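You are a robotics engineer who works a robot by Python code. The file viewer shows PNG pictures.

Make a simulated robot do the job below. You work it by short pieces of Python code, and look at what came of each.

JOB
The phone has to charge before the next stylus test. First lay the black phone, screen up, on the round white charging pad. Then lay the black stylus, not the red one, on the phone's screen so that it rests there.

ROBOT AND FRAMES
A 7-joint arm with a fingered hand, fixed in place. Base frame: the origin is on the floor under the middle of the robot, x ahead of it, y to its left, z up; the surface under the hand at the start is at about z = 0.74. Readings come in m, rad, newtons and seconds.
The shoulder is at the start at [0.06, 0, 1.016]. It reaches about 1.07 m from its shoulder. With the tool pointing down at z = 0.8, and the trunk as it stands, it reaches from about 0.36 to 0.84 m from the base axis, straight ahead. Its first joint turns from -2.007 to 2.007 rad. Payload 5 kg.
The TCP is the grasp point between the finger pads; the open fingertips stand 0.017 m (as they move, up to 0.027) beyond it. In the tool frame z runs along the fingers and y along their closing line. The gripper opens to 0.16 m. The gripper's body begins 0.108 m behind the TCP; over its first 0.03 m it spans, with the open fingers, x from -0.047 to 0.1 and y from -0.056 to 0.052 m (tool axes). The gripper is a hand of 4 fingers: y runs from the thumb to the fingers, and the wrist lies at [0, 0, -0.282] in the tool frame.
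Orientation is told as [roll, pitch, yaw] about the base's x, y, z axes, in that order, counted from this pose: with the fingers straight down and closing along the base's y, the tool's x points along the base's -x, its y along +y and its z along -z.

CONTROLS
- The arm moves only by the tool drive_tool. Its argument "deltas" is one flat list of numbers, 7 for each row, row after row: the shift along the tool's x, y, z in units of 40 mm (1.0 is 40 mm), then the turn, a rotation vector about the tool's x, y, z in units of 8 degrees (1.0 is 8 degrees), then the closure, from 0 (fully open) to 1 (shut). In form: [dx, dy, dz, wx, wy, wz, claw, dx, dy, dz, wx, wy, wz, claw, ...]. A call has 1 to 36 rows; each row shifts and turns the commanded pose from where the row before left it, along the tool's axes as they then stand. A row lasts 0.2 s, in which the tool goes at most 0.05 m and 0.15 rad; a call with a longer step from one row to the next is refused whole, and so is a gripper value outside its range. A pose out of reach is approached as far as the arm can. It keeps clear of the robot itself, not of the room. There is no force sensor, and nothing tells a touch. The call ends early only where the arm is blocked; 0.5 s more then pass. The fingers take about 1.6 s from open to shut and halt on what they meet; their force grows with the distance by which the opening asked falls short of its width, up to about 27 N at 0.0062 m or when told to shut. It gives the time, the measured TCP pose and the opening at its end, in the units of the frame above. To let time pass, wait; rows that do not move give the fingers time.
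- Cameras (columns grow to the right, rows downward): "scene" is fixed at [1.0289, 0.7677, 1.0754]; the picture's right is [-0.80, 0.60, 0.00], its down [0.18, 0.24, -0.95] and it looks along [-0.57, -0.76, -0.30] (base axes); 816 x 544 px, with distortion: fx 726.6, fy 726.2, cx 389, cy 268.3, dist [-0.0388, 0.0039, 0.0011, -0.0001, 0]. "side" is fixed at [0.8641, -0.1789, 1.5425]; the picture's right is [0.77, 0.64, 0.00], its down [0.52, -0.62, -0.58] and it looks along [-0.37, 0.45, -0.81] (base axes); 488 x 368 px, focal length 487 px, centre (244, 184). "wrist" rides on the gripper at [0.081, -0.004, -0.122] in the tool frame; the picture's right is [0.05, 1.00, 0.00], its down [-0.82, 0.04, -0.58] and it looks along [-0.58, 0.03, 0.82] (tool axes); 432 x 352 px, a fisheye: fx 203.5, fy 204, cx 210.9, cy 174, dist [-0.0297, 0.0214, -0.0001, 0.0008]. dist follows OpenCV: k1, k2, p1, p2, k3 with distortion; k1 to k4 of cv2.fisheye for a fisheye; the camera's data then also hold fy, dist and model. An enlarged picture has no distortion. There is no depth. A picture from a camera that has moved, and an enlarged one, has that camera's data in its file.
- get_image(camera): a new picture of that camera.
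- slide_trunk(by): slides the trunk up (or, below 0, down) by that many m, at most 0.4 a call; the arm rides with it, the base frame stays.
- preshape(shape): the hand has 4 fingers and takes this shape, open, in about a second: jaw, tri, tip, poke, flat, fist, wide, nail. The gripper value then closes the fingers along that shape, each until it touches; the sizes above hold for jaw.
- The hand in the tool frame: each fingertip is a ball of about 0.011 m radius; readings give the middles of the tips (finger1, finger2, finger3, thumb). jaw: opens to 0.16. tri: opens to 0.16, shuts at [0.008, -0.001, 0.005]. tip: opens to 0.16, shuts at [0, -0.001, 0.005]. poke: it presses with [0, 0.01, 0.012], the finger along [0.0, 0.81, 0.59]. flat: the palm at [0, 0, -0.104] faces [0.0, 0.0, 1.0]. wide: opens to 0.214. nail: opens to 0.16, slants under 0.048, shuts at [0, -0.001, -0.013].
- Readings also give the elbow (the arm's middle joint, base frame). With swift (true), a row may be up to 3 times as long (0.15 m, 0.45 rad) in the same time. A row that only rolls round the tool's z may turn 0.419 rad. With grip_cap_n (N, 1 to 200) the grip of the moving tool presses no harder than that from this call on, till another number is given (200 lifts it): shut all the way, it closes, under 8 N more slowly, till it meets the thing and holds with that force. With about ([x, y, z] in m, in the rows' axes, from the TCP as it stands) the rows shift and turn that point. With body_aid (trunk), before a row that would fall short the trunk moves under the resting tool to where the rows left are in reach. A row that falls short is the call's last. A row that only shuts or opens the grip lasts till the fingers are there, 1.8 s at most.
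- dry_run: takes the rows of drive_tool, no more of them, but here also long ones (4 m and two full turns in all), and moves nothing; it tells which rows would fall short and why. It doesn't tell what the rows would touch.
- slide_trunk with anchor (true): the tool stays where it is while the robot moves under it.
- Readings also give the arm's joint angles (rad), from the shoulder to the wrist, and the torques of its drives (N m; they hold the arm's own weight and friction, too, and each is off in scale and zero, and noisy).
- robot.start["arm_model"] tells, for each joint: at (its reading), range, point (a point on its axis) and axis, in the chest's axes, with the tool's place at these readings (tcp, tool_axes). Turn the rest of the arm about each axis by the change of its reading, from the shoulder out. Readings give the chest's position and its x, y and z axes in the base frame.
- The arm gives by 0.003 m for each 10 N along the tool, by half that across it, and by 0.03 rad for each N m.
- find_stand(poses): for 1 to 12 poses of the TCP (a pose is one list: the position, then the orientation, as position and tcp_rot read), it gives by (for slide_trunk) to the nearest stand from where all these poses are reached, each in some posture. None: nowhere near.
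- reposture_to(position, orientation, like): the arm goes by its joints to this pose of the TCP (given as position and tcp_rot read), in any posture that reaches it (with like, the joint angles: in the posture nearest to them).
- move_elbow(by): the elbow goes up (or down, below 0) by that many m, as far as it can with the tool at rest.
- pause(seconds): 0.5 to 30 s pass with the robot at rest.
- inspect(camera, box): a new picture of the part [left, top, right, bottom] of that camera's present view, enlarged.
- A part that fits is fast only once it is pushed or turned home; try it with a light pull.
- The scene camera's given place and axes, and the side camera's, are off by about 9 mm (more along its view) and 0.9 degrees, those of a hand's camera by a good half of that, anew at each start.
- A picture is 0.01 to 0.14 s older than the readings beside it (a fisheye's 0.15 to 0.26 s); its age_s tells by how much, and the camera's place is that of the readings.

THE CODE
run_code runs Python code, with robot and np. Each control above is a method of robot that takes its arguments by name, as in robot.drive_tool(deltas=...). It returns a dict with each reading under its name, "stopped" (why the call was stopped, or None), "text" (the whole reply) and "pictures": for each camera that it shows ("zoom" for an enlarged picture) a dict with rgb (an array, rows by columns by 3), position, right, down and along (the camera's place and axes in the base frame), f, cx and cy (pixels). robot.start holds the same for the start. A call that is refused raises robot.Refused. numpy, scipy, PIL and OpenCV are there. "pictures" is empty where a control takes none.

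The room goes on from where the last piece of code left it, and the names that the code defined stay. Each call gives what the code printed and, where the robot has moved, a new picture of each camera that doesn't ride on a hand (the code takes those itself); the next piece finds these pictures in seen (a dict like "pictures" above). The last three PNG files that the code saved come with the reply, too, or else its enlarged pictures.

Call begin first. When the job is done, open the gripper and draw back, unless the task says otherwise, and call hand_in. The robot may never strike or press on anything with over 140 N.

Request:
begin()

```text
The code runs in /workdir/runs/start0.
clock: 0.0
position: [0.4697, 0.3131, 0.9919]
tcp_rot: [-0.001, 0.002, 0.001]
finger_gap: 0.16
shape: jaw
fingertips: [[0.0295, 0.0905, 0.0069], [0.0, 0.0901, 0.0073], [-0.0298, 0.0906, 0.0072], [0.0007, -0.0922, 0.004]]
joint angles: [-0.084, 0.314, 0.695, 1.695, -0.623, 1.433, -1.152]
joint torques: [-0.38, -18.74, 3.25, -12.19, 0.11, -0.05, -0.03]
elbow: [0.2065, 0.0389, 1.3736]
trunk travel left (down, up): [-0.625, 0.365]
chest position: [0.0001, 0.0002, 1.0164]
chest axes: [[1.0, -0.0002, 0.0], [0.0002, 1.0, -0.0001], [0.0, 0.0001, 1.0]]
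at 0 s; pictures: scene, side
```

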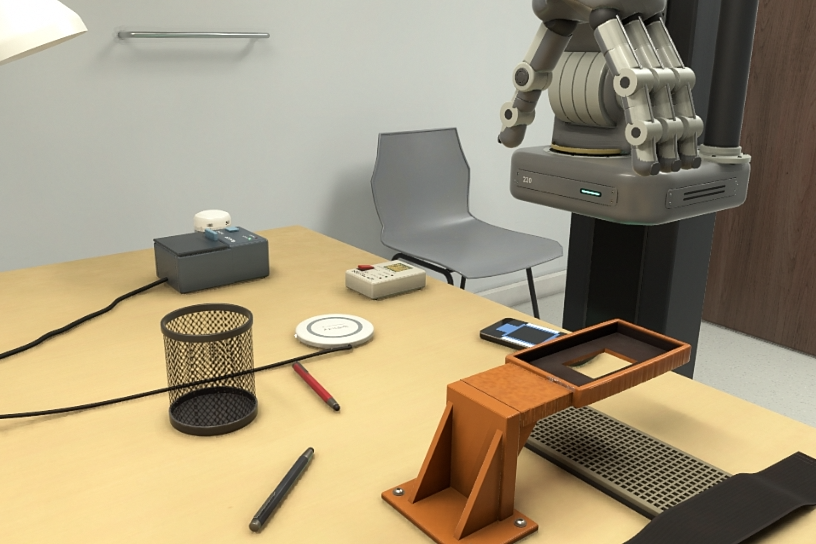

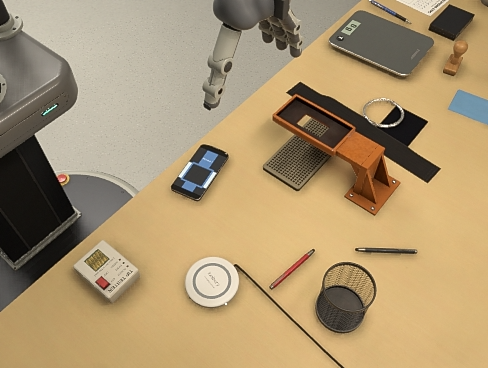

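```python
import numpy as np, cv2
from PIL import Image
print(robot.start.keys())
for k,v in robot.start['pictures'].items():
    print(k,{a:b for a,b in v.items() if a!='rgb'})
print(robot.start['arm_model'])
r=robot.get_image(camera='wrist'); print(r['text']); 
w=r['pictures']['wrist']; print({a:b for a,b in w.items() if a!='rgb'})
Image.fromarray(w['rgb']).resize((864,704),Image.LANCZOS).save('w.png')
r=robot.inspect(camera='side',box=[150,125,250,215]); z=r['pictures']['zoom']; Image.fromarray(z['rgb']).save('z1.png'); print({a:b for a,b in z.items() if a!='rgb'}, z['rgb'].shape)
r=robot.inspect(camera='scene',box=[465,295,595,375]); z=r['pictures']['zoom']; Image.fromarray(z['rgb']).save('z2.png')
```

```text
dict_keys(['stopped', 'text', 'clock', 'position', 'tcp_rot', 'finger_gap', 'shape', 'fingertips', 'joint angles', 'joint torques', 'elbow', 'trunk travel left (down, up)', 'chest position', 'chest axes', 'pictures', 'arm_model'])
scene {'position': array([1.0289, 0.7677, 1.0754]), 'right': array([-0.7991,  0.6012,  0.    ]), 'down': array([ 0.1791,  0.238 , -0.9546]), 'along': array([-0.5739, -0.7628, -0.2978]), 'f': 726.6, 'cx': 389.0, 'cy': 268.3, 'fy': 726.2, 'dist': array([-0.0388,  0.0039,  0.0011, -0.0001,  0.    ]), 'model': 'radial', 'age_s': 0.055}
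wrist {'position': array([0.3893, 0.3083, 1.1141]), 'right': array([-5.060e-02,  9.987e-01,  7.000e-04]), 'down': array([0.8155, 0.0409, 0.5773]), 'along': array([ 0.5765,  0.0298, -0.8165]), 'f': 203.5, 'cx': 210.9, 'cy': 174.0, 'fy': 204.0, 'dist': array([-0.0297,  0.0214, -0.0001,  0.0008]), 'model': 'fisheye', 'age_s': 0.184}
side {'position': array([ 0.8641, -0.1789,  1.5425]), 'right': array([0.7684, 0.6399, 0.    ]), 'down': array([ 0.5192, -0.6235, -0.5845]), 'along': array([-0.374 ,  0.4491, -0.8114]), 'f': 486.7, 'cx': 244.0, 'cy': 184.0, 'age_s': 0.043}
{'at': [-0.08343, 0.31398, 0.69394, 1.69437, -0.62396, 1.43344, -1.15244], 'range': [[-1.95477, 1.95477], [-0.31416, 2.70526], [-2.56563, 2.56563], [0.03491, 2.56563], [-2.86234, 2.86234], [-2.86234, 2.86234], [-3.00197, 3.00197]], 'point': [[0.06, -0.0001, -0.0999], [0.06, -0.0001, 0.0001], [0.0957, 0.0028, 0.1105], [0.2057, 0.0374, 0.3587], [0.3006, 0.1286, 0.3505], [0.4696, 0.313, 0.2562], [0.4696, 0.313, 0.1862]], 'axis': [[0.0, 0.0001, -1.0], [-0.0834, 0.9965, 0.0001], [0.3077, 0.0256, 0.9511], [-0.6703, 0.7153, 0.1976], [0.6322, 0.6899, -0.3527], [-0.3515, 0.7913, -0.5002], [0.0002, 0.0, -1.0]], 'slides': [False, False, False, False, False, False, False], 'tcp': [0.4696, 0.313, -0.0255], 'tool_axes': [[-1.0, 0.0003, -0.0002], [0.0003, 1.0, 0.0], [0.0002, 0.0, -1.0]]}
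taken
{'position': array([0.3893, 0.3083, 1.1141]), 'right': array([-5.060e-02,  9.987e-01,  7.000e-04]), 'down': array([0.8155, 0.0409, 0.5773]), 'along': array([ 0.5765,  0.0298, -0.8165]), 'f': 203.5, 'cx': 210.9, 'cy': 174.0, 'fy': 204.0, 'dist': array([-0.0297,  0.0214, -0.0001,  0.0008]), 'model': 'fisheye', 'age_s': 0.184}
{'position': array([ 0.8641, -0.1789,  1.5425]), 'right': array([0.7684, 0.6399, 0.    ]), 'down': array([ 0.5192, -0.6235, -0.5845]), 'along': array([-0.374 ,  0.4491, -0.8114]), 'f': 1990.1, 'cx': 423.9, 'cy': 241.2, 'age_s': 0.043} (368, 488, 3)
at 0 s; pictures: w.png, z1.png, z2.png
```

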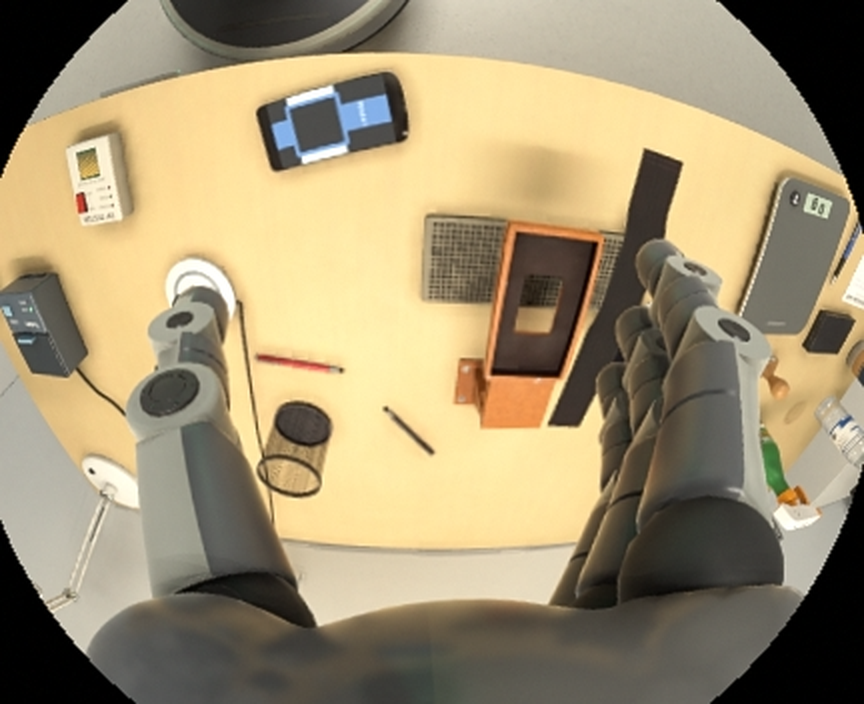

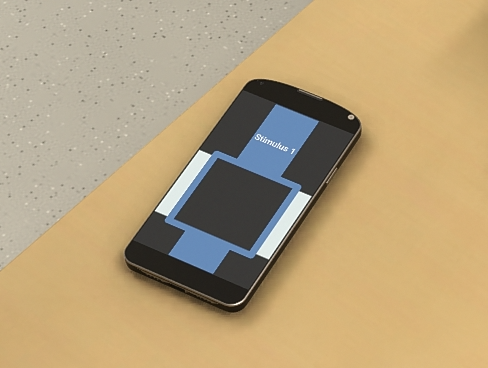

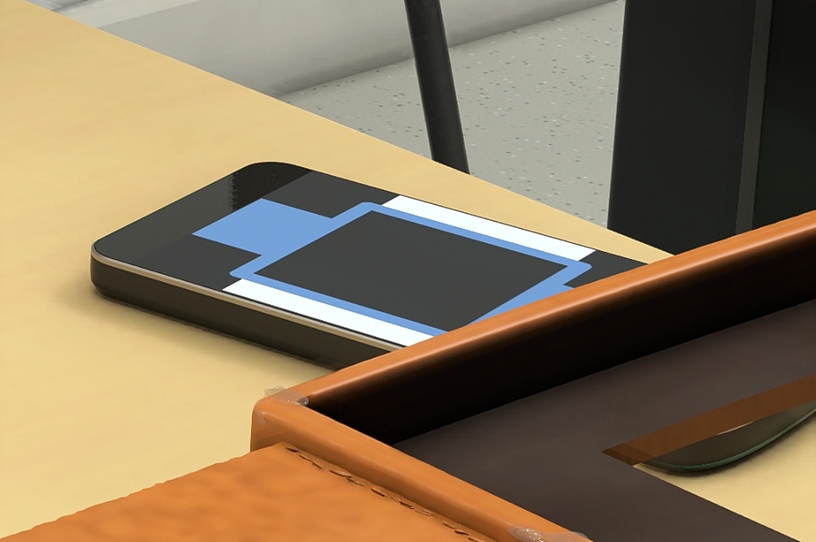

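```python
from scipy.spatial.transform import Rotation as Rot
def ray(c,u,v):
    f=c['f']; fy=c.get('fy',f)
    K=np.array([[f,0,c['cx']],[0,fy,c['cy']],[0,0,1.]])
    p=np.array([[[u,v]]],float)
    m=c.get('model')
    if m=='fisheye': q=cv2.fisheye.undistortPoints(p,K,np.array(c['dist'],float))[0,0]
    elif m=='radial': q=cv2.undistortPoints(p,K,np.array(c['dist'],float))[0,0]
    else: q=np.array([(u-c['cx'])/f,(v-c['cy'])/fy])
    d=q[0]*np.array(c['right'])+q[1]*np.array(c['down'])+np.array(c['along'])
    return d/np.linalg.norm(d)
def onz(c,u,v,z):
    d=ray(c,u,v); o=np.array(c['position']); return o+d*(z-o[2])/d[2]
def proj(c,P):
    P=np.atleast_2d(P)-np.array(c['position'])
    X=np.stack([P@c['right'],P@c['down'],P@c['along']],1)
    f=c['f']; fy=c.get('fy',f)
    K=np.array([[f,0,c['cx']],[0,fy,c['cy']],[0,0,1.]])
    m=c.get('model')
    if m=='fisheye': return cv2.fisheye.projectPoints(X[:,None,:],np.zeros(3),np.zeros(3),K,np.array(c['dist'],float))[0][:,0]
    d=np.array(c['dist'],float) if m=='radial' else np.zeros(5)
    return cv2.projectPoints(X[:,None,:],np.zeros(3),np.zeros(3),K,d)[0][:,0]
def tri(obs):
    A=np.zeros((3,3));b=np.zeros(3)
    for c,u,v in obs:
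        d=ray(c,u,v);M=np.eye(3)-np.outer(d,d);A+=M;b+=M@np.array(c['position'])
    P=np.linalg.solve(A,b)
    return P,[float(np.linalg.norm(np.cross(P-c['position'],ray(c,u,v)))) for c,u,v in obs]
def zoom(cam,box,name=None):
    z=robot.inspect(camera=cam,box=box)['pictures']['zoom']
    if name: Image.fromarray(z['rgb']).save(name)
    return z
np.set_printoptions(precision=4,suppress=True)
S0=robot.start['pictures']; sc=S0['scene']; sd=S0['side']; w0=w
for n,(a,b,c) in dict(pad=((334,329),(212,282),(100,146)),stytip=((311,449),(417,251),(192,204)),styend=((254,526),(356,249),(216.5,226.5)),redtip=((339,409),(314,250),(171.5,185)),redend=((295,365),(271,287),(128,178))).items():
    print(n,tri([(sc,*a),(sd,*b)]),onz(sc,*a,.745),onz(sd,*b,.745),onz(w0,*c,.745))
for p in [(171,189),(198,200),(229,154),(202,143)]: print(onz(sd,*p,.749))
for p in [(128,53),(137,86),(205,70),(200,35)]: print(onz(w0,*p,.749))
zp=zoom('scene',[280,295,400,375],'z1.png')
zs=zoom('scene',[205,435,365,542],'z2.png')
zp2=zoom('side',[170,245,270,320],'z3.png')
```

```text
pad (array([0.5861, 0.0652, 0.7387]), [0.001202079111150674, 0.001202079111150515]) [0.5928 0.0778 0.745 ] [0.5894 0.0627 0.745 ] [0.5852 0.0673 0.745 ]
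stytip (array([0.8136, 0.3418, 0.7778]), [0.027702803041095854, 0.02770280304109571]) [0.7556 0.294  0.745 ] [0.8378 0.3493 0.745 ] [0.7441 0.2791 0.745 ]
styend (array([0.7769, 0.2958, 0.6972]), [0.03509637301109135, 0.035096373011091295]) [0.8421 0.3586 0.745 ] [0.7495 0.2811 0.745 ] [0.8284 0.3465 0.745 ]
redtip (array([0.6889, 0.2348, 0.7359]), [0.00032839909083752576, 0.00032839909083752386]) [0.6977 0.2491 0.745 ] [0.6912 0.2299 0.745 ] [0.686  0.2311 0.745 ]
redend (array([0.6736, 0.1246, 0.7375]), [0.00022005356025129295, 0.00022005356025129666]) [0.6818 0.1388 0.745 ] [0.6752 0.1219 0.745 ] [0.6716 0.1237 0.745 ]
[0.3943 0.1577 0.749 ]
[0.4537 0.1728 0.749 ]
[0.4244 0.2998 0.749 ]
[0.3601 0.2859 0.749 ]
[0.3906 0.1603 0.749 ]
[0.4555 0.1752 0.749 ]
[0.4272 0.3002 0.749 ]
[0.3636 0.289  0.749 ]
at 0 s; pictures: z1.png, z2.png, z3.png
```

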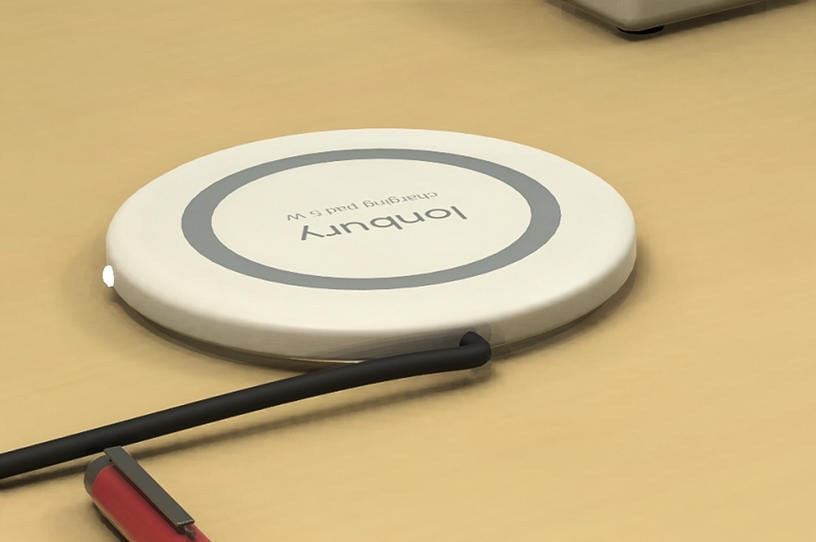

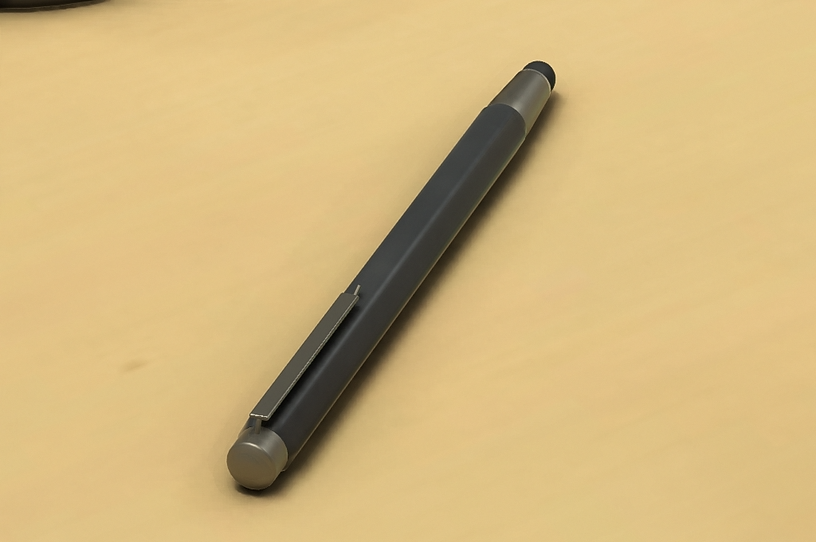

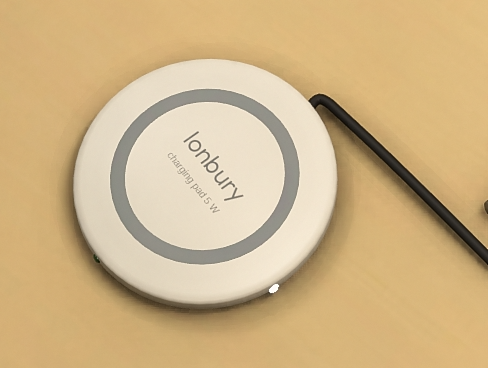

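```python
R0=np.diag([-1.,1,-1])
def Rof(rpy): return Rot.from_euler('xyz',rpy).as_matrix()@R0
st=dict(robot.start); claw=0.0
def upd(r):
    global st
    st=r; return r
def show(r=None):
    r=r or st
    print('t',r['clock'],'pos',r['position'],'rot',r['tcp_rot'],'gap',r['finger_gap'],'stop',r['stopped'])
    print('  tips',r['fingertips']); print('  q',r['joint angles'],'tau',r['joint torques'],'elbow',r['elbow'])
def rows_to(p0,Ra,p1,Rb,c0,c1,step=0.03,astep=0.12,n=None):
    rv=Rot.from_matrix(Ra.T@Rb).as_rotvec()
    if n is None: n=max(1,int(np.ceil(max(np.linalg.norm(p1-p0)/step,np.linalg.norm(rv)/astep))))
    rows=[];R=Ra.copy()
    for i in range(n):
        d=R.T@((p1-p0)/n)
        rows.append(list(d/0.04)+list(rv/n/np.radians(8))+[c0+(c1-c0)*(i+1)/n])
        R=R@Rot.from_rotvec(rv/n).as_matrix()
    return rows
cmd_p=np.array(st['position']); cmd_R=Rof(st['tcp_rot'])
def goto(p=None,yaw=None,c=None,step=0.03,astep=0.12,rpy=None,dry=False,n=None,meas=True,**kw):
    global claw,cmd_p,cmd_R
    p0=np.array(st['position']) if meas else cmd_p; Ra=Rof(st['tcp_rot']) if meas else cmd_R
    p1=cmd_p.copy() if p is None else np.array(p,float)
    Rb=Rof(rpy) if rpy is not None else (Rof([0,0,np.radians(yaw)]) if yaw is not None else cmd_R)
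    c1=claw if c is None else c
    rows=rows_to(p0,Ra,p1,Rb,claw,c1,step,astep,n)
    if dry:
        r=robot.dry_run(deltas=[float(x) for row in rows for x in row]); print(r['text']); return r
    for i in range(0,len(rows),36):
        r=upd(robot.drive_tool(deltas=[float(x) for row in rows[i:i+36] for x in row],**kw))
        if r['stopped']: print('STOPPED',r['stopped']); break
    claw=c1; cmd_p=p1; cmd_R=Rb
    return r
def grip(c,n=1,**kw):
    global claw
    r=upd(robot.drive_tool(deltas=[0,0,0,0,0,0,float(c)]*n,**kw)); claw=c; return r
def wrist(name=None,s=2):
    w=robot.get_image(camera='wrist')['pictures']['wrist']
    if name: Image.fromarray(w['rgb']).resize((432*s,352*s),Image.LANCZOS).save(name)
    return w
def tipsw(r=None):
    r=r or st
    return np.array(r['position'])+np.array(r['fingertips'])@Rof(r['tcp_rot']).T
for n,(a,b) in dict(c1=((617,320),(272,116)),c2=((690,346),(297,95)),c3=((506,359),(335,152)),c4=((581,390),(355,129))).items():
    print(n,tri([(sc,*a),(sd,*b)]))
print('cup',tri([(sc,207,321),(sd,349,286)]), onz(sc,213,410,.74))
goto([0.41,0.23,0.95],yaw=-77,dry=True)
```

```text
c1 (array([0.4686, 0.3847, 0.8238]), [0.0007161585828890496, 0.0007161585828889399])
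c2 (array([0.473 , 0.4639, 0.8256]), [0.000977569417391372, 0.0009775694173914363])
c3 (array([0.6196, 0.386 , 0.8254]), [0.0009249971264782322, 0.0009249971264782619])
c4 (array([0.6168, 0.4607, 0.8258]), [0.00027710507995642536, 0.00027710507995633104])
cup (array([0.7883, 0.1692, 0.8303]), [5.570283702937261e-05, 5.5702837029241325e-05]) [0.7903 0.1708 0.74  ]
every row is in reach
fingertips at the last pose, as now bent (base frame): [[0.491, 0.279, 0.941], [0.498, 0.25, 0.941], [0.504, 0.221, 0.941], [0.32, 0.209, 0.944]]
at 0 s; pictures: scene, side
```

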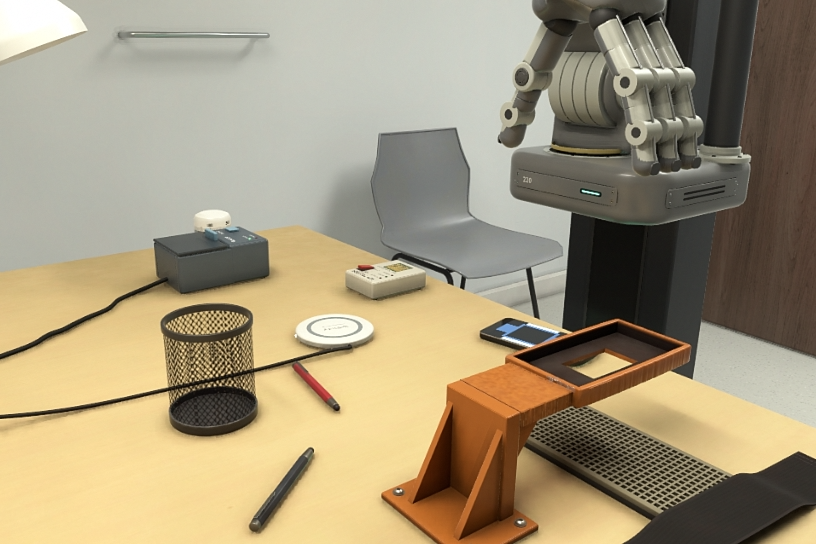

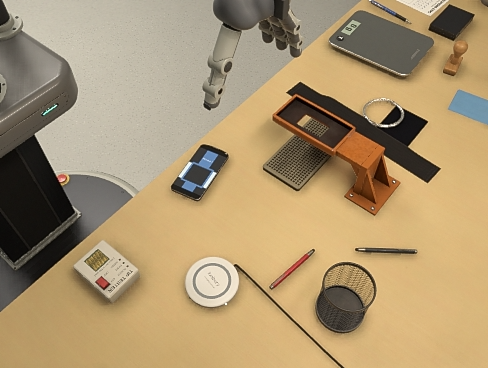

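```python
goto([0.41,0.23,0.92],yaw=-77); show()
w1=wrist('w1.png')
for c in [0.2,0.35,0.45,0.5,0.55,0.6,0.7]:
    r=grip(c); print(c,r['finger_gap'],r['fingertips'])
r=grip(0.5)
z=zoom('scene',[440,100,700,300],'z1.png')
```

```text
t 2.9 pos [0.4104, 0.2307, 0.9183] rot [0.004, 0.0, -1.348] gap 0.16 stop None
  tips [[0.0296, 0.0897, 0.0053], [0.0, 0.0901, 0.0073], [-0.0306, 0.0896, 0.006], [0.0007, -0.0922, 0.004]]
  q [-0.096, 0.108, 0.511, 2.098, -0.367, 1.11, 0.119] tau [0.23, -14.71, 0.74, -11.23, 0.07, -0.09, -0.03] elbow [0.1338, 0.0286, 1.3921]
0.2 0.1232 [[0.0302, 0.0715, 0.007], [-0.0006, 0.0716, 0.0063], [-0.0303, 0.0724, 0.0079], [0.0003, -0.0725, 0.005]]
0.35 0.1025 [[0.0297, 0.0613, 0.0061], [-0.0001, 0.0612, 0.0059], [-0.0302, 0.0608, 0.0061], [-0.0007, -0.0641, 0.0035]]
0.45 0.0855 [[0.03, 0.0526, 0.0056], [-0.0005, 0.0537, 0.0055], [-0.03, 0.0537, 0.006], [0.0, -0.055, 0.0054]]
0.5 0.0745 [[0.0299, 0.0488, 0.0062], [0.0004, 0.0491, 0.0065], [-0.0294, 0.0485, 0.0056], [-0.0009, -0.0488, 0.0042]]
0.55 0.0711 [[0.0303, 0.0465, 0.0064], [0.0004, 0.046, 0.0063], [-0.0299, 0.046, 0.0059], [0.0002, -0.0483, 0.0043]]
0.6 0.0637 [[0.03, 0.0416, 0.0064], [0.0004, 0.0418, 0.0057], [-0.0296, 0.0413, 0.0061], [-0.0006, -0.0449, 0.0045]]
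0.7 0.0477 [[0.0297, 0.0348, 0.0065], [0.0008, 0.0339, 0.0065], [-0.03, 0.0336, 0.0056], [0.0002, -0.034, 0.0034]]
at 12 s; pictures: scene, side, w1.png, z1.png
```

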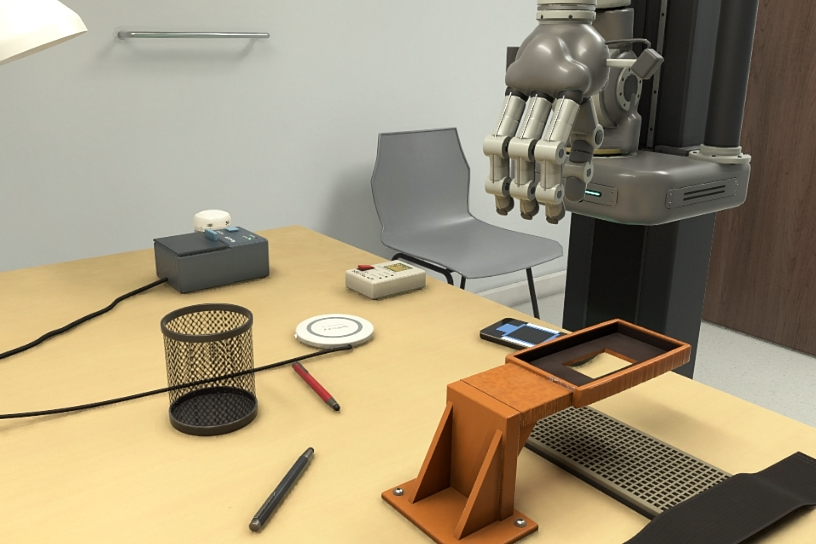

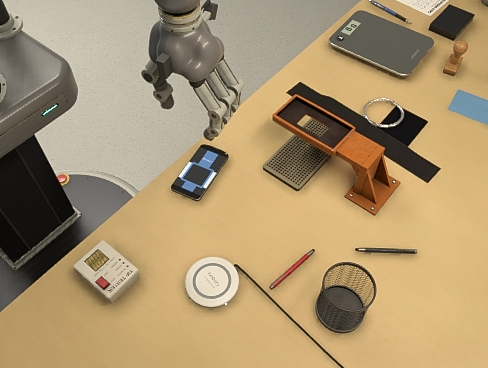

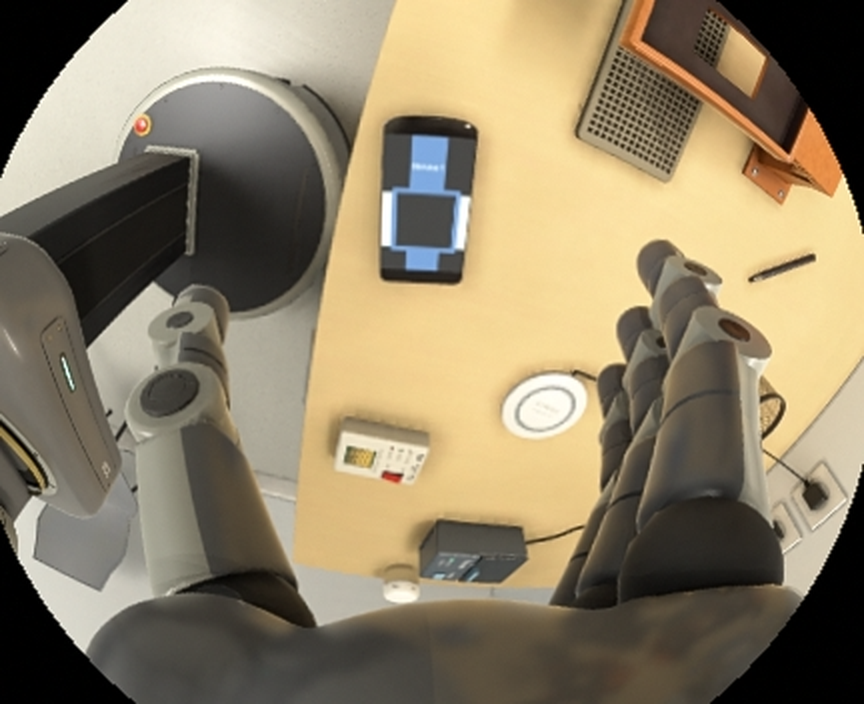

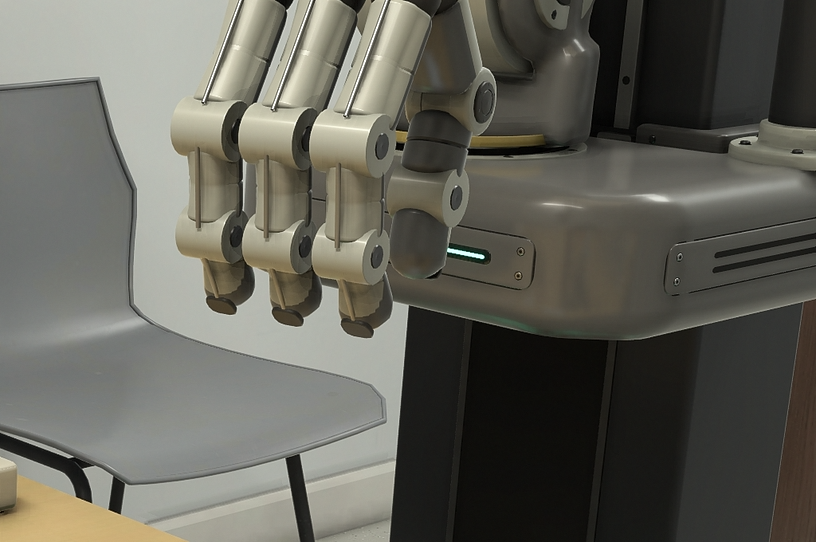

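```python
views=[]
def zoomat(cam,c,P,half,name=None):
    u,v=proj(c,P)[0]
    H,W=c['rgb'].shape[:2]
    hw=half*W/H
    box=[max(0,u-hw),max(0,v-half),min(W,u+hw),min(H,v+half)]
    z=zoom(cam,[int(round(b)) for b in box],name); z['tcp']=np.array(st['position']); z['R']=Rof(st['tcp_rot']); z['cam']=cam
    return z
PH=np.array([0.409,0.23,0.746]); PAD=np.array([0.586,0.065,0.746])
grip(0.0)
def snap(hp,hq):
    robot.pause(seconds=0.5)
    w=wrist(); w['tcp']=np.array(st['position']); w['R']=Rof(st['tcp_rot'])
    a=zoomat('wrist',w,PH,hp); b=zoomat('wrist',w,PAD,hq)
    views.append((w,a,b))
snap(45,30)
goto([0.50,0.13,0.90],yaw=-77); snap(45,35)
goto([0.50,0.16,0.90],yaw=0); snap(50,35)
goto([0.48,0.12,0.90],yaw=-150); snap(45,35)
goto([0.41,0.23,0.84],yaw=-77); snap(62,30)
show()
im=np.vstack([np.hstack([v[k]['rgb'] for v in views[:3]]) for k in (0,1,2)]); Image.fromarray(im).save('a.png')
im=np.vstack([np.hstack([v[k]['rgb'] for v in views[3:]]) for k in (0,1,2)]); Image.fromarray(im).save('b.png')
```

```text
t 27.2 pos [0.4107, 0.2314, 0.8407] rot [0.005, 0.005, -1.346] gap 0.1589 stop None
  tips [[0.0298, 0.0913, 0.0055], [0.0005, 0.0913, 0.0054], [-0.0298, 0.0906, 0.0057], [-0.0002, -0.0925, 0.0045]]
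  q [-0.126, 0.248, 0.499, 2.176, -0.398, 0.873, 0.281] tau [0.07, -16.18, 1.71, -10.13, -0.02, -0.16, -0.06] elbow [0.1831, 0.0354, 1.3825]
at 28 s; pictures: scene, side, a.png, b.png
```

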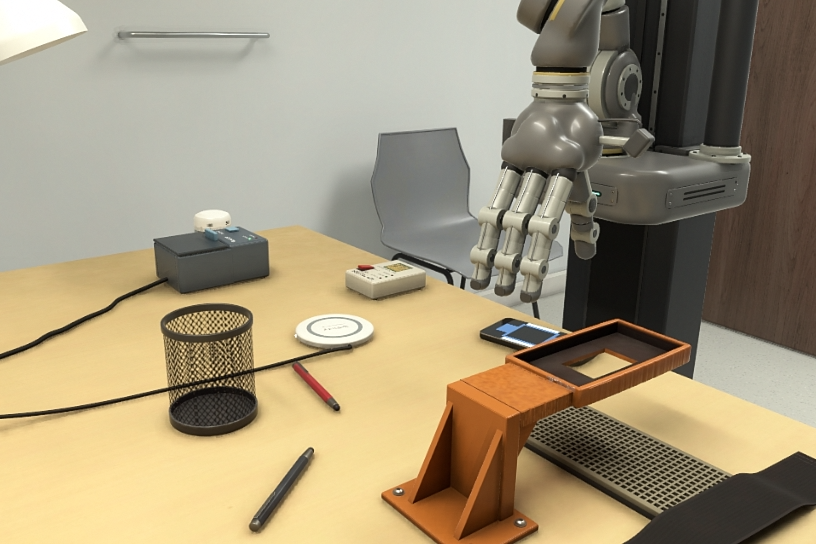

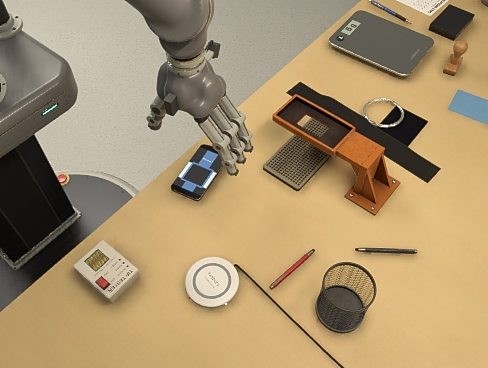

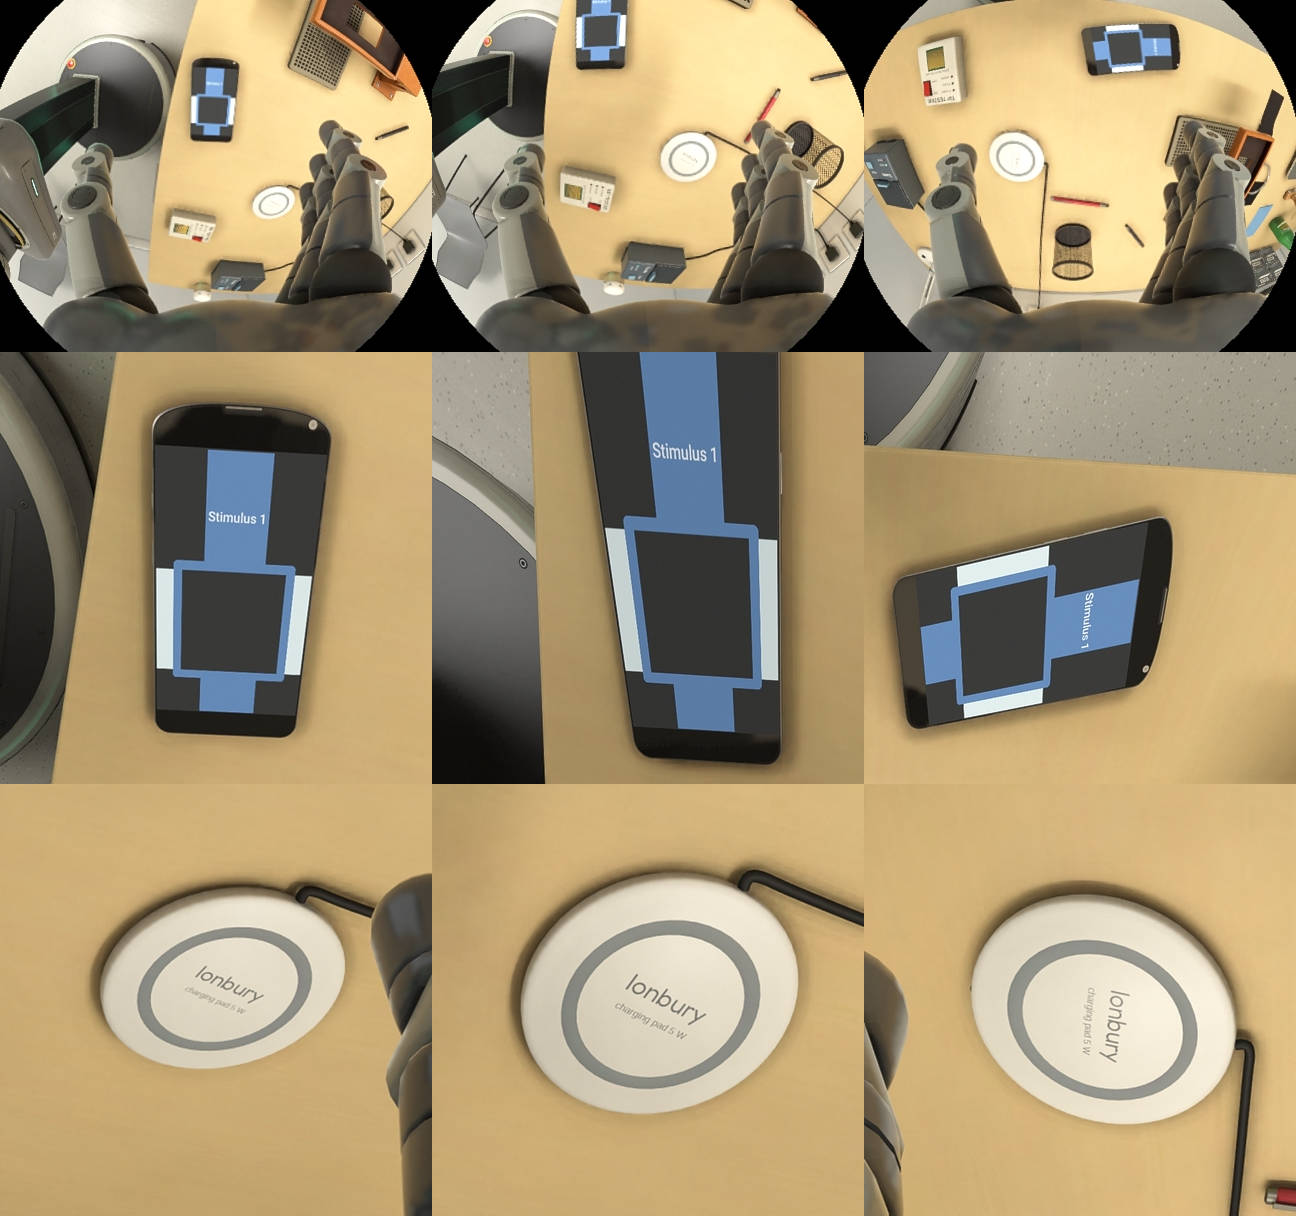

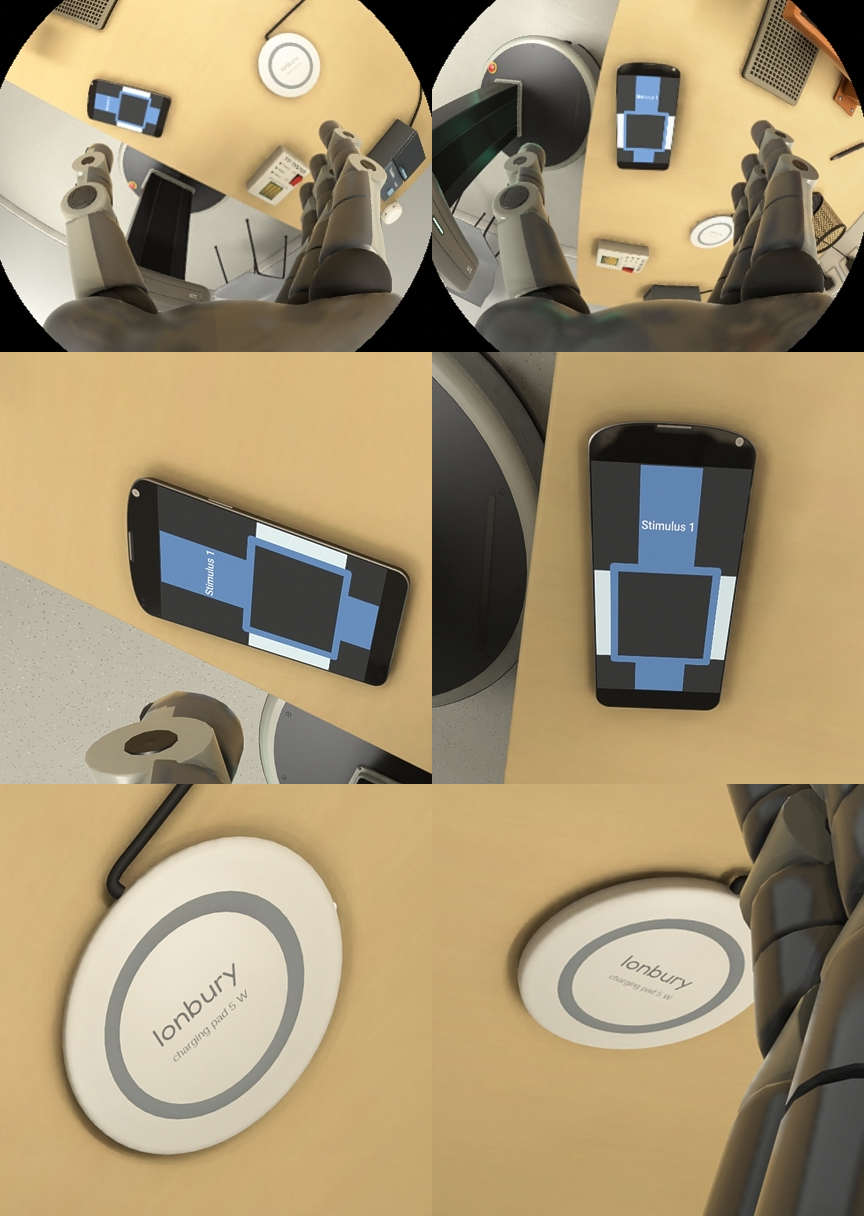

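```python
from scipy.optimize import least_squares
def sq_corners(z):
    im=z['rgb'].astype(int)
    blue=((im[...,2]-im[...,0])>35)&(im[...,2]>110)
    cs,h=cv2.findContours(blue.astype(np.uint8),cv2.RETR_CCOMP,cv2.CHAIN_APPROX_NONE)
    holes=[c for c,hh in zip(cs,h[0]) if hh[3]>=0]
    c=max(holes,key=cv2.contourArea)
    ap=cv2.approxPolyDP(c,0.04*cv2.arcLength(c,True),True)[:,0].astype(float)
    pts=c[:,0].astype(float); L=[]
    for i in range(4):
        a,b=ap[i],ap[(i+1)%4]; d=(b-a)/np.linalg.norm(b-a); t=(pts-a)@d/np.linalg.norm(b-a); e=np.abs((pts-a)@np.array([-d[1],d[0]]))
        s=pts[(t>.1)&(t<.9)&(e<3)]; m=s.mean(0); n=np.linalg.svd(s-m)[2][1]; L.append(np.r_[n,-n@m])
    out=[]
    for i in range(4):
        x=np.cross(L[i],L[(i+1)%4]); out.append(x[:2]/x[2])
    return np.array(out)
def ring_pts(z,P):
    im=z['rgb'].astype(int); g=im[...,0]
    u,v=proj(z,P)[0].astype(int)
    thr=np.percentile(g[v-25:v+25,u-25:u+25],80)*0.8
    m=(g>thr).astype(np.uint8)
    n,lab=cv2.connectedComponents(m,connectivity=4)
    l=np.bincount(lab[v-12:v+12,u-12:u+12].ravel())[1:].argmax()+1
    cs,_=cv2.findContours((lab==l).astype(np.uint8),cv2.RETR_EXTERNAL,cv2.CHAIN_APPROX_NONE)
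    c=max(cs,key=len)[:,0].astype(float)
    return c[::max(1,len(c)//24)]
obs=[]
for w,a,b in views:
    cr=sq_corners(a); W=np.array([onz(a,*p,.746) for p in cr]); m=W.mean(0)
    o=np.argsort(np.arctan2(W[:,1]-m[1],W[:,0]-m[0])); cr=cr[o]
    rp=ring_pts(b,PAD); Wr=np.array([onz(b,*p,.746) for p in rp])
    print(m, Wr.mean(0), np.linalg.norm(Wr-Wr.mean(0),axis=1).std())
    obs.append((a,cr,b,rp))
def fixw(c,x,tcp=None,R=None):
    R=c['R'] if R is None else R
    d=dict(c); Q=R@Rot.from_rotvec(x[3:6]).as_matrix()@R.T
    d['position']=np.array(c['position'])+R@x[:3]
    for k in ('right','down','along'): d[k]=Q@np.array(c[k])
    return d
def res(x):
    r=list(x[:3]/0.004)+list(x[3:6]/0.008)
    cx,cy,cz,th,hw,hl=x[6:12]; px,py,pz,pr=x[12:16]
    e1=np.array([np.cos(th),np.sin(th),0]);e2=np.array([-np.sin(th),np.cos(th),0])
    C=np.array([cx,cy,cz])+np.array([-hw*e1-hl*e2,hw*e1-hl*e2,hw*e1+hl*e2,-hw*e1+hl*e2])
    for i,(a,cr,b,rp) in enumerate(obs):
        e=x[16+6*i:22+6*i]; r+=list(e[:3]/0.0005)+list(e[3:]/0.002)
        A=fixw(a,x[:6]+e);B=fixw(b,x[:6]+e)
        r+=list((proj(A,C)-cr).ravel()/0.7)
        r+=[(np.linalg.norm(onz(B,*p,pz)[:2]-[px,py])-pr)/0.0005 for p in rp]
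    return np.array(r)
x0=np.r_[np.zeros(6),.412,.21,.746,.22,.022,.022,.586,.065,.746,.028,np.zeros(6*len(obs))]
sol=least_squares(res,x0,x_scale=0.001); X=sol.x
cov=np.linalg.inv(sol.jac.T@sol.jac); sdv=np.sqrt(np.diag(cov))
print(sol.cost); print(X[:16]); print(sdv[:16]); print(X[16:].reshape(-1,6))
WX=X[:6].copy()
```

```text
[0.4181 0.2191 0.746 ] [0.5963 0.0669 0.746 ] 0.0006983058582033317
[0.416  0.2198 0.746 ] [0.5951 0.0674 0.746 ] 0.0011365110811973815
[0.4128 0.2189 0.746 ] [0.591  0.0644 0.746 ] 0.000984713126226307
[0.4192 0.2169 0.746 ] [0.5991 0.064  0.746 ] 0.0007093475029345044
[0.4179 0.2197 0.746 ] [0.5957 0.0681 0.746 ] 0.0009526812228328774
7.042814071957728
[-0.0017 -0.0022 -0.0001 -0.0032 -0.0069  0.0041  0.4167  0.2165  0.7496
  0.2205  0.0216  0.0215  0.593   0.064   0.7508  0.0281]
[0.0009 0.0009 0.004  0.0025 0.0024 0.0045 0.0006 0.0006 0.0042 0.0051
 0.0001 0.0001 0.0009 0.0009 0.0043 0.0002]
[[ 0.0003 -0.0002 -0.      0.0002  0.0008 -0.0003]
 [ 0.0001  0.0002  0.0003 -0.0005  0.0008  0.0005]
 [-0.0001 -0.0001  0.0003  0.0001  0.0003 -0.0008]
 [-0.0001  0.     -0.0004  0.0001 -0.0007  0.0013]
 [-0.0003  0.     -0.0002 -0.0002 -0.0017 -0.0005]]
at 28 s; pictures: none, as the robot has not moved
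```

```python
def rect(c,ctr,z,th=0,half=0.09,res_=0.00025):
    n=int(2*half/res_); g=(np.arange(n)-n/2)*res_
    e1=np.array([np.cos(th),np.sin(th),0]);e2=np.array([-np.sin(th),np.cos(th),0])
    U,V=np.meshgrid(g,-g)
    P=np.array([ctr[0],ctr[1],z])+U[...,None]*e1+V[...,None]*e2
    uv=proj(c,P.reshape(-1,3)).reshape(n,n,2).astype(np.float32)
    im=cv2.remap(c['rgb'],uv[...,0],uv[...,1],cv2.INTER_LINEAR)
    for k in range(-int(half/0.01),int(half/0.01)+1):
        p=int(n/2+k*0.01/res_)
        for j in range(-int(half/0.01),int(half/0.01)+1):
            cv2.circle(im,(p,int(n/2+j*0.01/res_)),3 if (k==0 and j==0) else 1,(255,0,0),-1)
    return im
im=np.hstack([rect(fixw(views[i][1],WX),X[6:8],X[8],X[9],half=0.09) for i in (4,3)])
Image.fromarray(im).save('a.png')
z=zoom('scene',[470,310,540,355],'z1.png')
```

```text
at 28 s; pictures: a.png, z1.png
```

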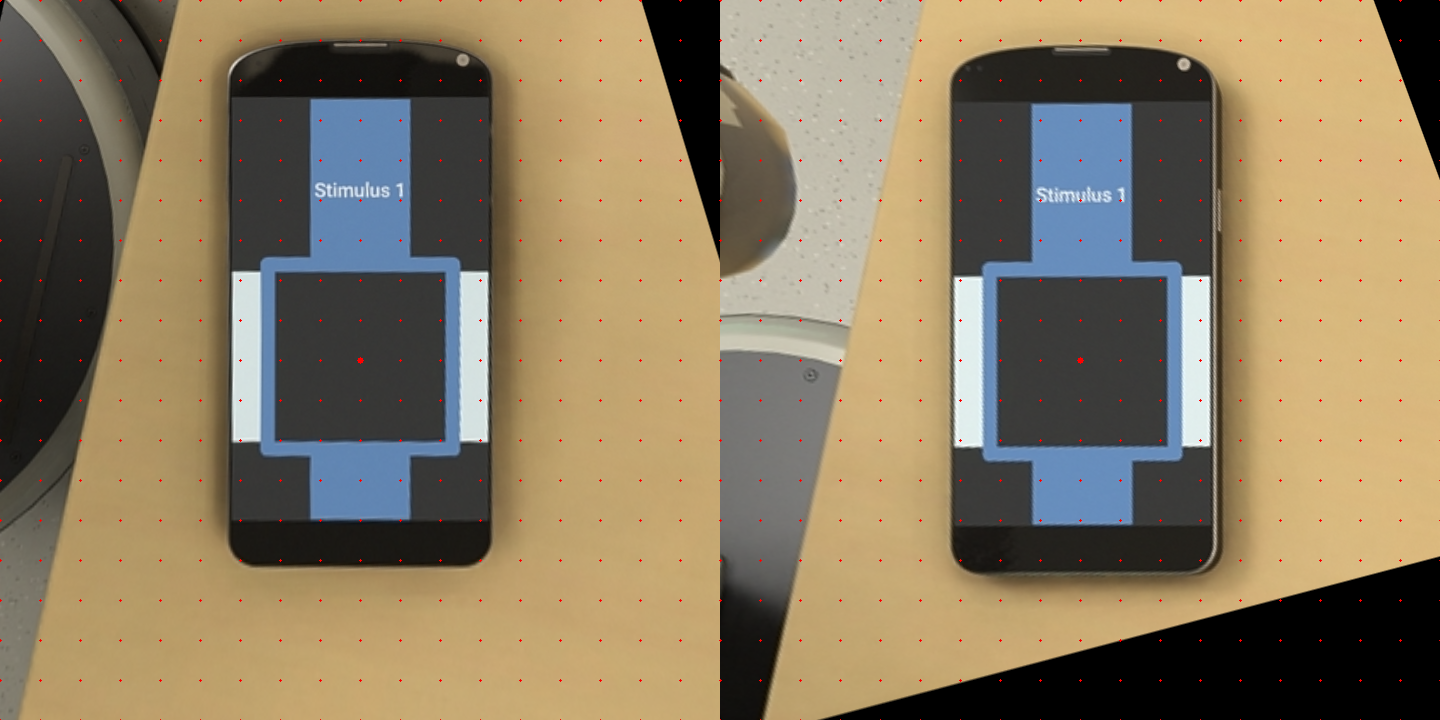

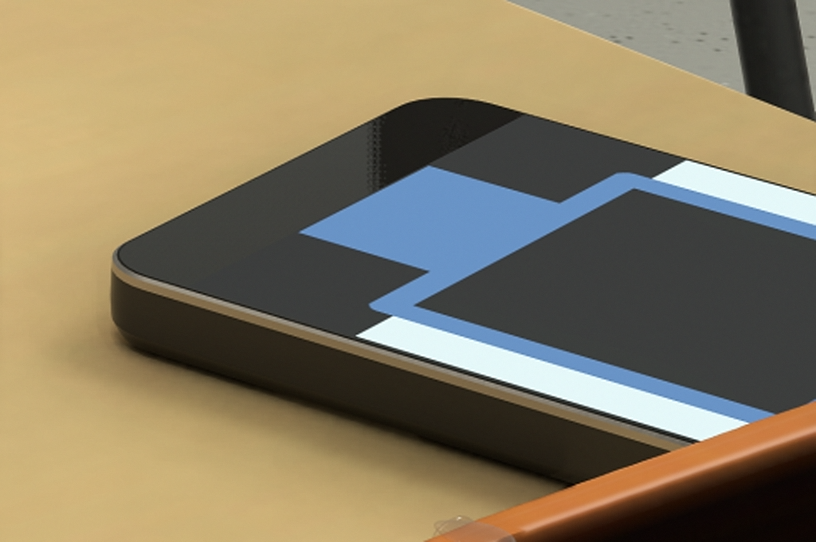

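```python
th=X[9]; e1=np.array([np.cos(th),np.sin(th),0]);e2=np.array([-np.sin(th),np.cos(th),0])
PHC=np.r_[X[6:8],0]+0.0133*e2
print(PHC,np.degrees(th))
yawP=np.degrees(th)-90
G=PHC-0.012*e2+0.001*e1
goto([G[0],G[1],0.80],yaw=yawP,c=0.42); 
goto([G[0],G[1],0.772],step=0.01); show()
w=wrist('w.png')
z=zoom('wrist',[130,70,300,210],'z1.png')
z=zoom('scene',[460,280,600,373],'z2.png')
```

```text
[0.4138 0.2295 0.    ] 12.635009661595088
t 29.7 pos [0.4171, 0.2185, 0.7717] rot [-0.007, -0.001, -1.347] gap 0.0923 stop None
  tips [[0.0305, 0.0561, 0.0066], [0.0002, 0.0561, 0.0068], [-0.0306, 0.0563, 0.0062], [-0.0004, -0.0584, 0.0055]]
  q [-0.166, 0.394, 0.424, 2.21, -0.464, 0.689, 0.4] tau [-0.47, -19.29, 2.38, -7.93, -0.01, -0.15, 0.0] elbow [0.2373, 0.0438, 1.3615]
at 30 s; pictures: scene, side, w.png, z1.png, z2.png
```

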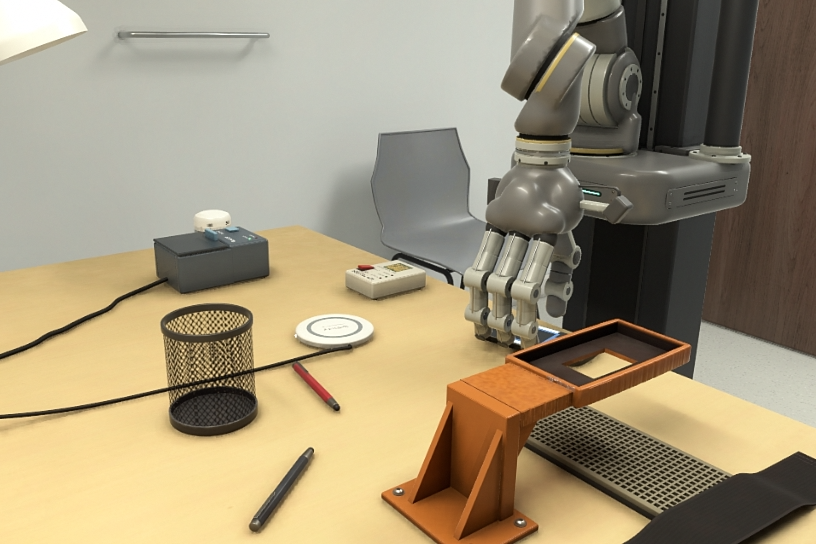

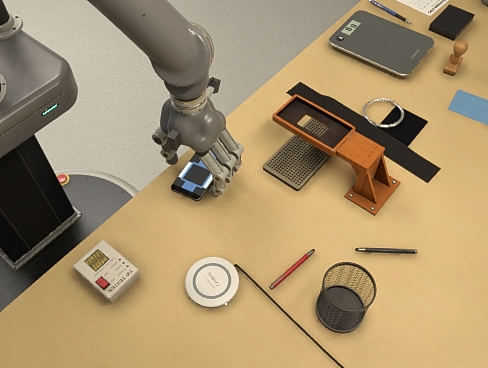

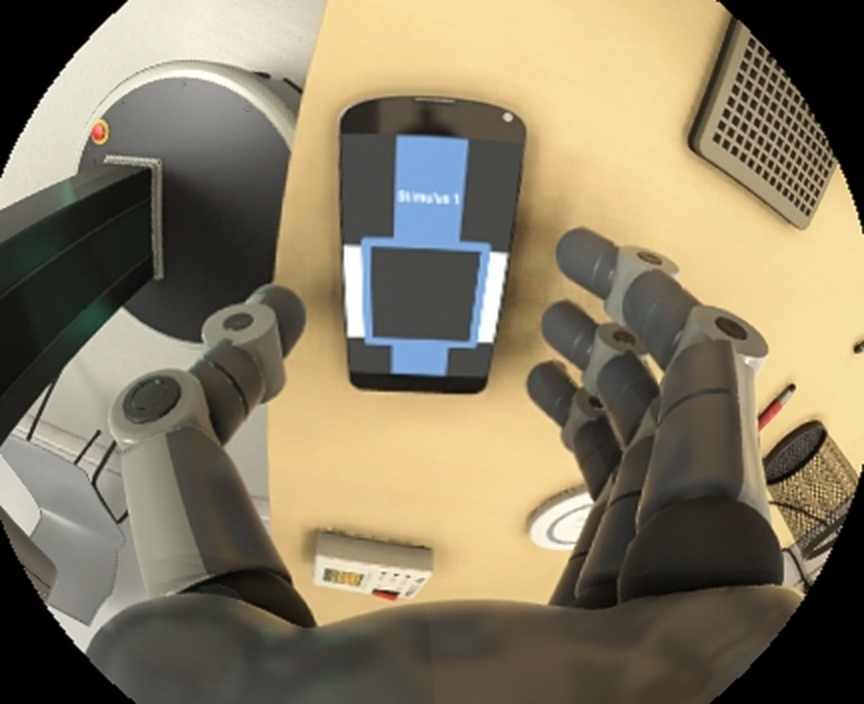

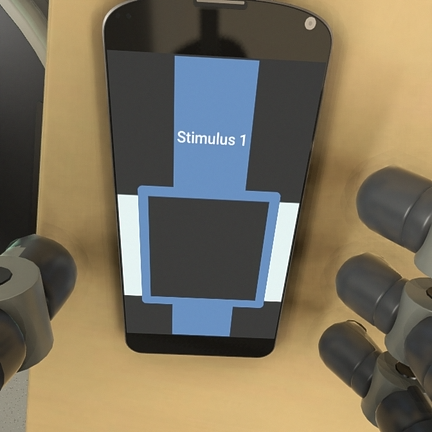

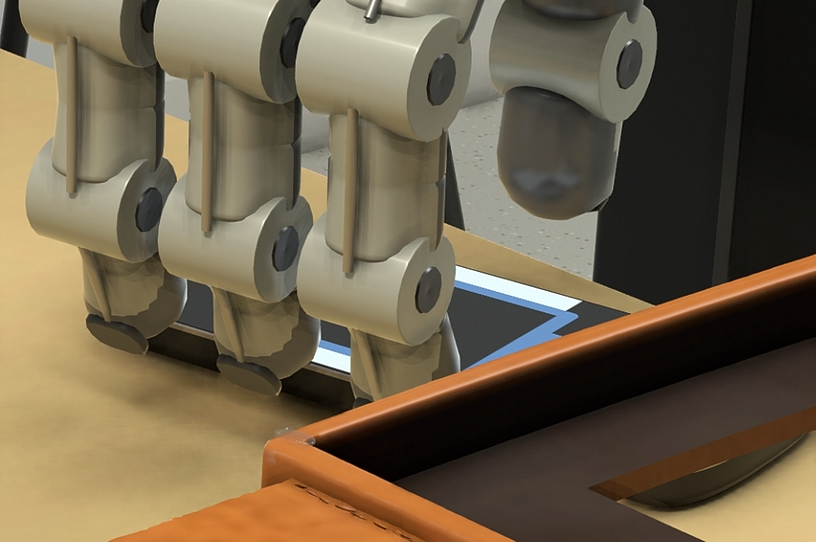

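```python
def stepz(dz,n=1,**kw):
    global cmd_p
    r=upd(robot.drive_tool(deltas=[0,0,-dz/n/0.04,0,0,0,float(claw)]*n,**kw)); cmd_p=cmd_p+np.array([0,0,dz])
    print('cmd %.4f'%cmd_p[2],'pos',r['position'],'rot',r['tcp_rot'],'gap',r['finger_gap'],'tipz',np.array(r['fingertips'])[:,2],'tau',r['joint torques'][1:6],r['stopped'])
    return r
grip(0.48)
stepz(-0.004)
for i in range(7):
    r=stepz(-0.0015)
    if r['position'][2]-cmd_p[2]>0.0012: break
z=zoom('scene',[460,300,560,367],'z2.png')
```

```text
cmd 0.7680 pos [0.4176, 0.2171, 0.7681] rot [-0.007, -0.001, -1.348] gap 0.0825 tipz [0.0073 0.0063 0.0059 0.0041] tau [-19.27, 2.17, -7.76, -0.02, -0.14] None
cmd 0.7665 pos [0.418, 0.2168, 0.7674] rot [-0.007, -0.001, -1.348] gap 0.0825 tipz [0.0073 0.0063 0.0059 0.0041] tau [-18.93, 2.45, -7.99, 0.02, -0.15] None
cmd 0.7650 pos [0.4173, 0.2167, 0.7649] rot [-0.007, -0.001, -1.348] gap 0.0825 tipz [0.0073 0.0063 0.0059 0.0041] tau [-18.86, 2.32, -8.01, -0.01, -0.12] None
cmd 0.7635 pos [0.4174, 0.216, 0.7638] rot [-0.005, -0.001, -1.347] gap 0.0825 tipz [0.0073 0.0063 0.0059 0.0041] tau [-18.63, 2.4, -7.96, -0.03, -0.16] None
cmd 0.7620 pos [0.4177, 0.2174, 0.7625] rot [-0.005, -0.001, -1.347] gap 0.0825 tipz [0.0073 0.0063 0.0059 0.0041] tau [-18.86, 2.35, -8.21, -0.03, -0.11] None
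cmd 0.7605 pos [0.4176, 0.217, 0.7611] rot [-0.005, -0.001, -1.347] gap 0.0825 tipz [0.0073 0.0063 0.0059 0.0041] tau [-18.63, 2.44, -7.9, -0.05, -0.15] None
cmd 0.7590 pos [0.4166, 0.2165, 0.7591] rot [-0.005, -0.001, -1.347] gap 0.0825 tipz [0.0073 0.0063 0.0059 0.0041] tau [-19.53, 2.46, -7.72, 0.09, -0.16] None
cmd 0.7575 pos [0.4171, 0.2172, 0.7589] rot [0.003, -0.001, -1.359] gap 0.0825 tipz [0.0058 0.0063 0.0059 0.0041] tau [-18.22, 1.9, -7.08, -0.08, -0.07] None
at 35 s; pictures: scene, side, z2.png
```

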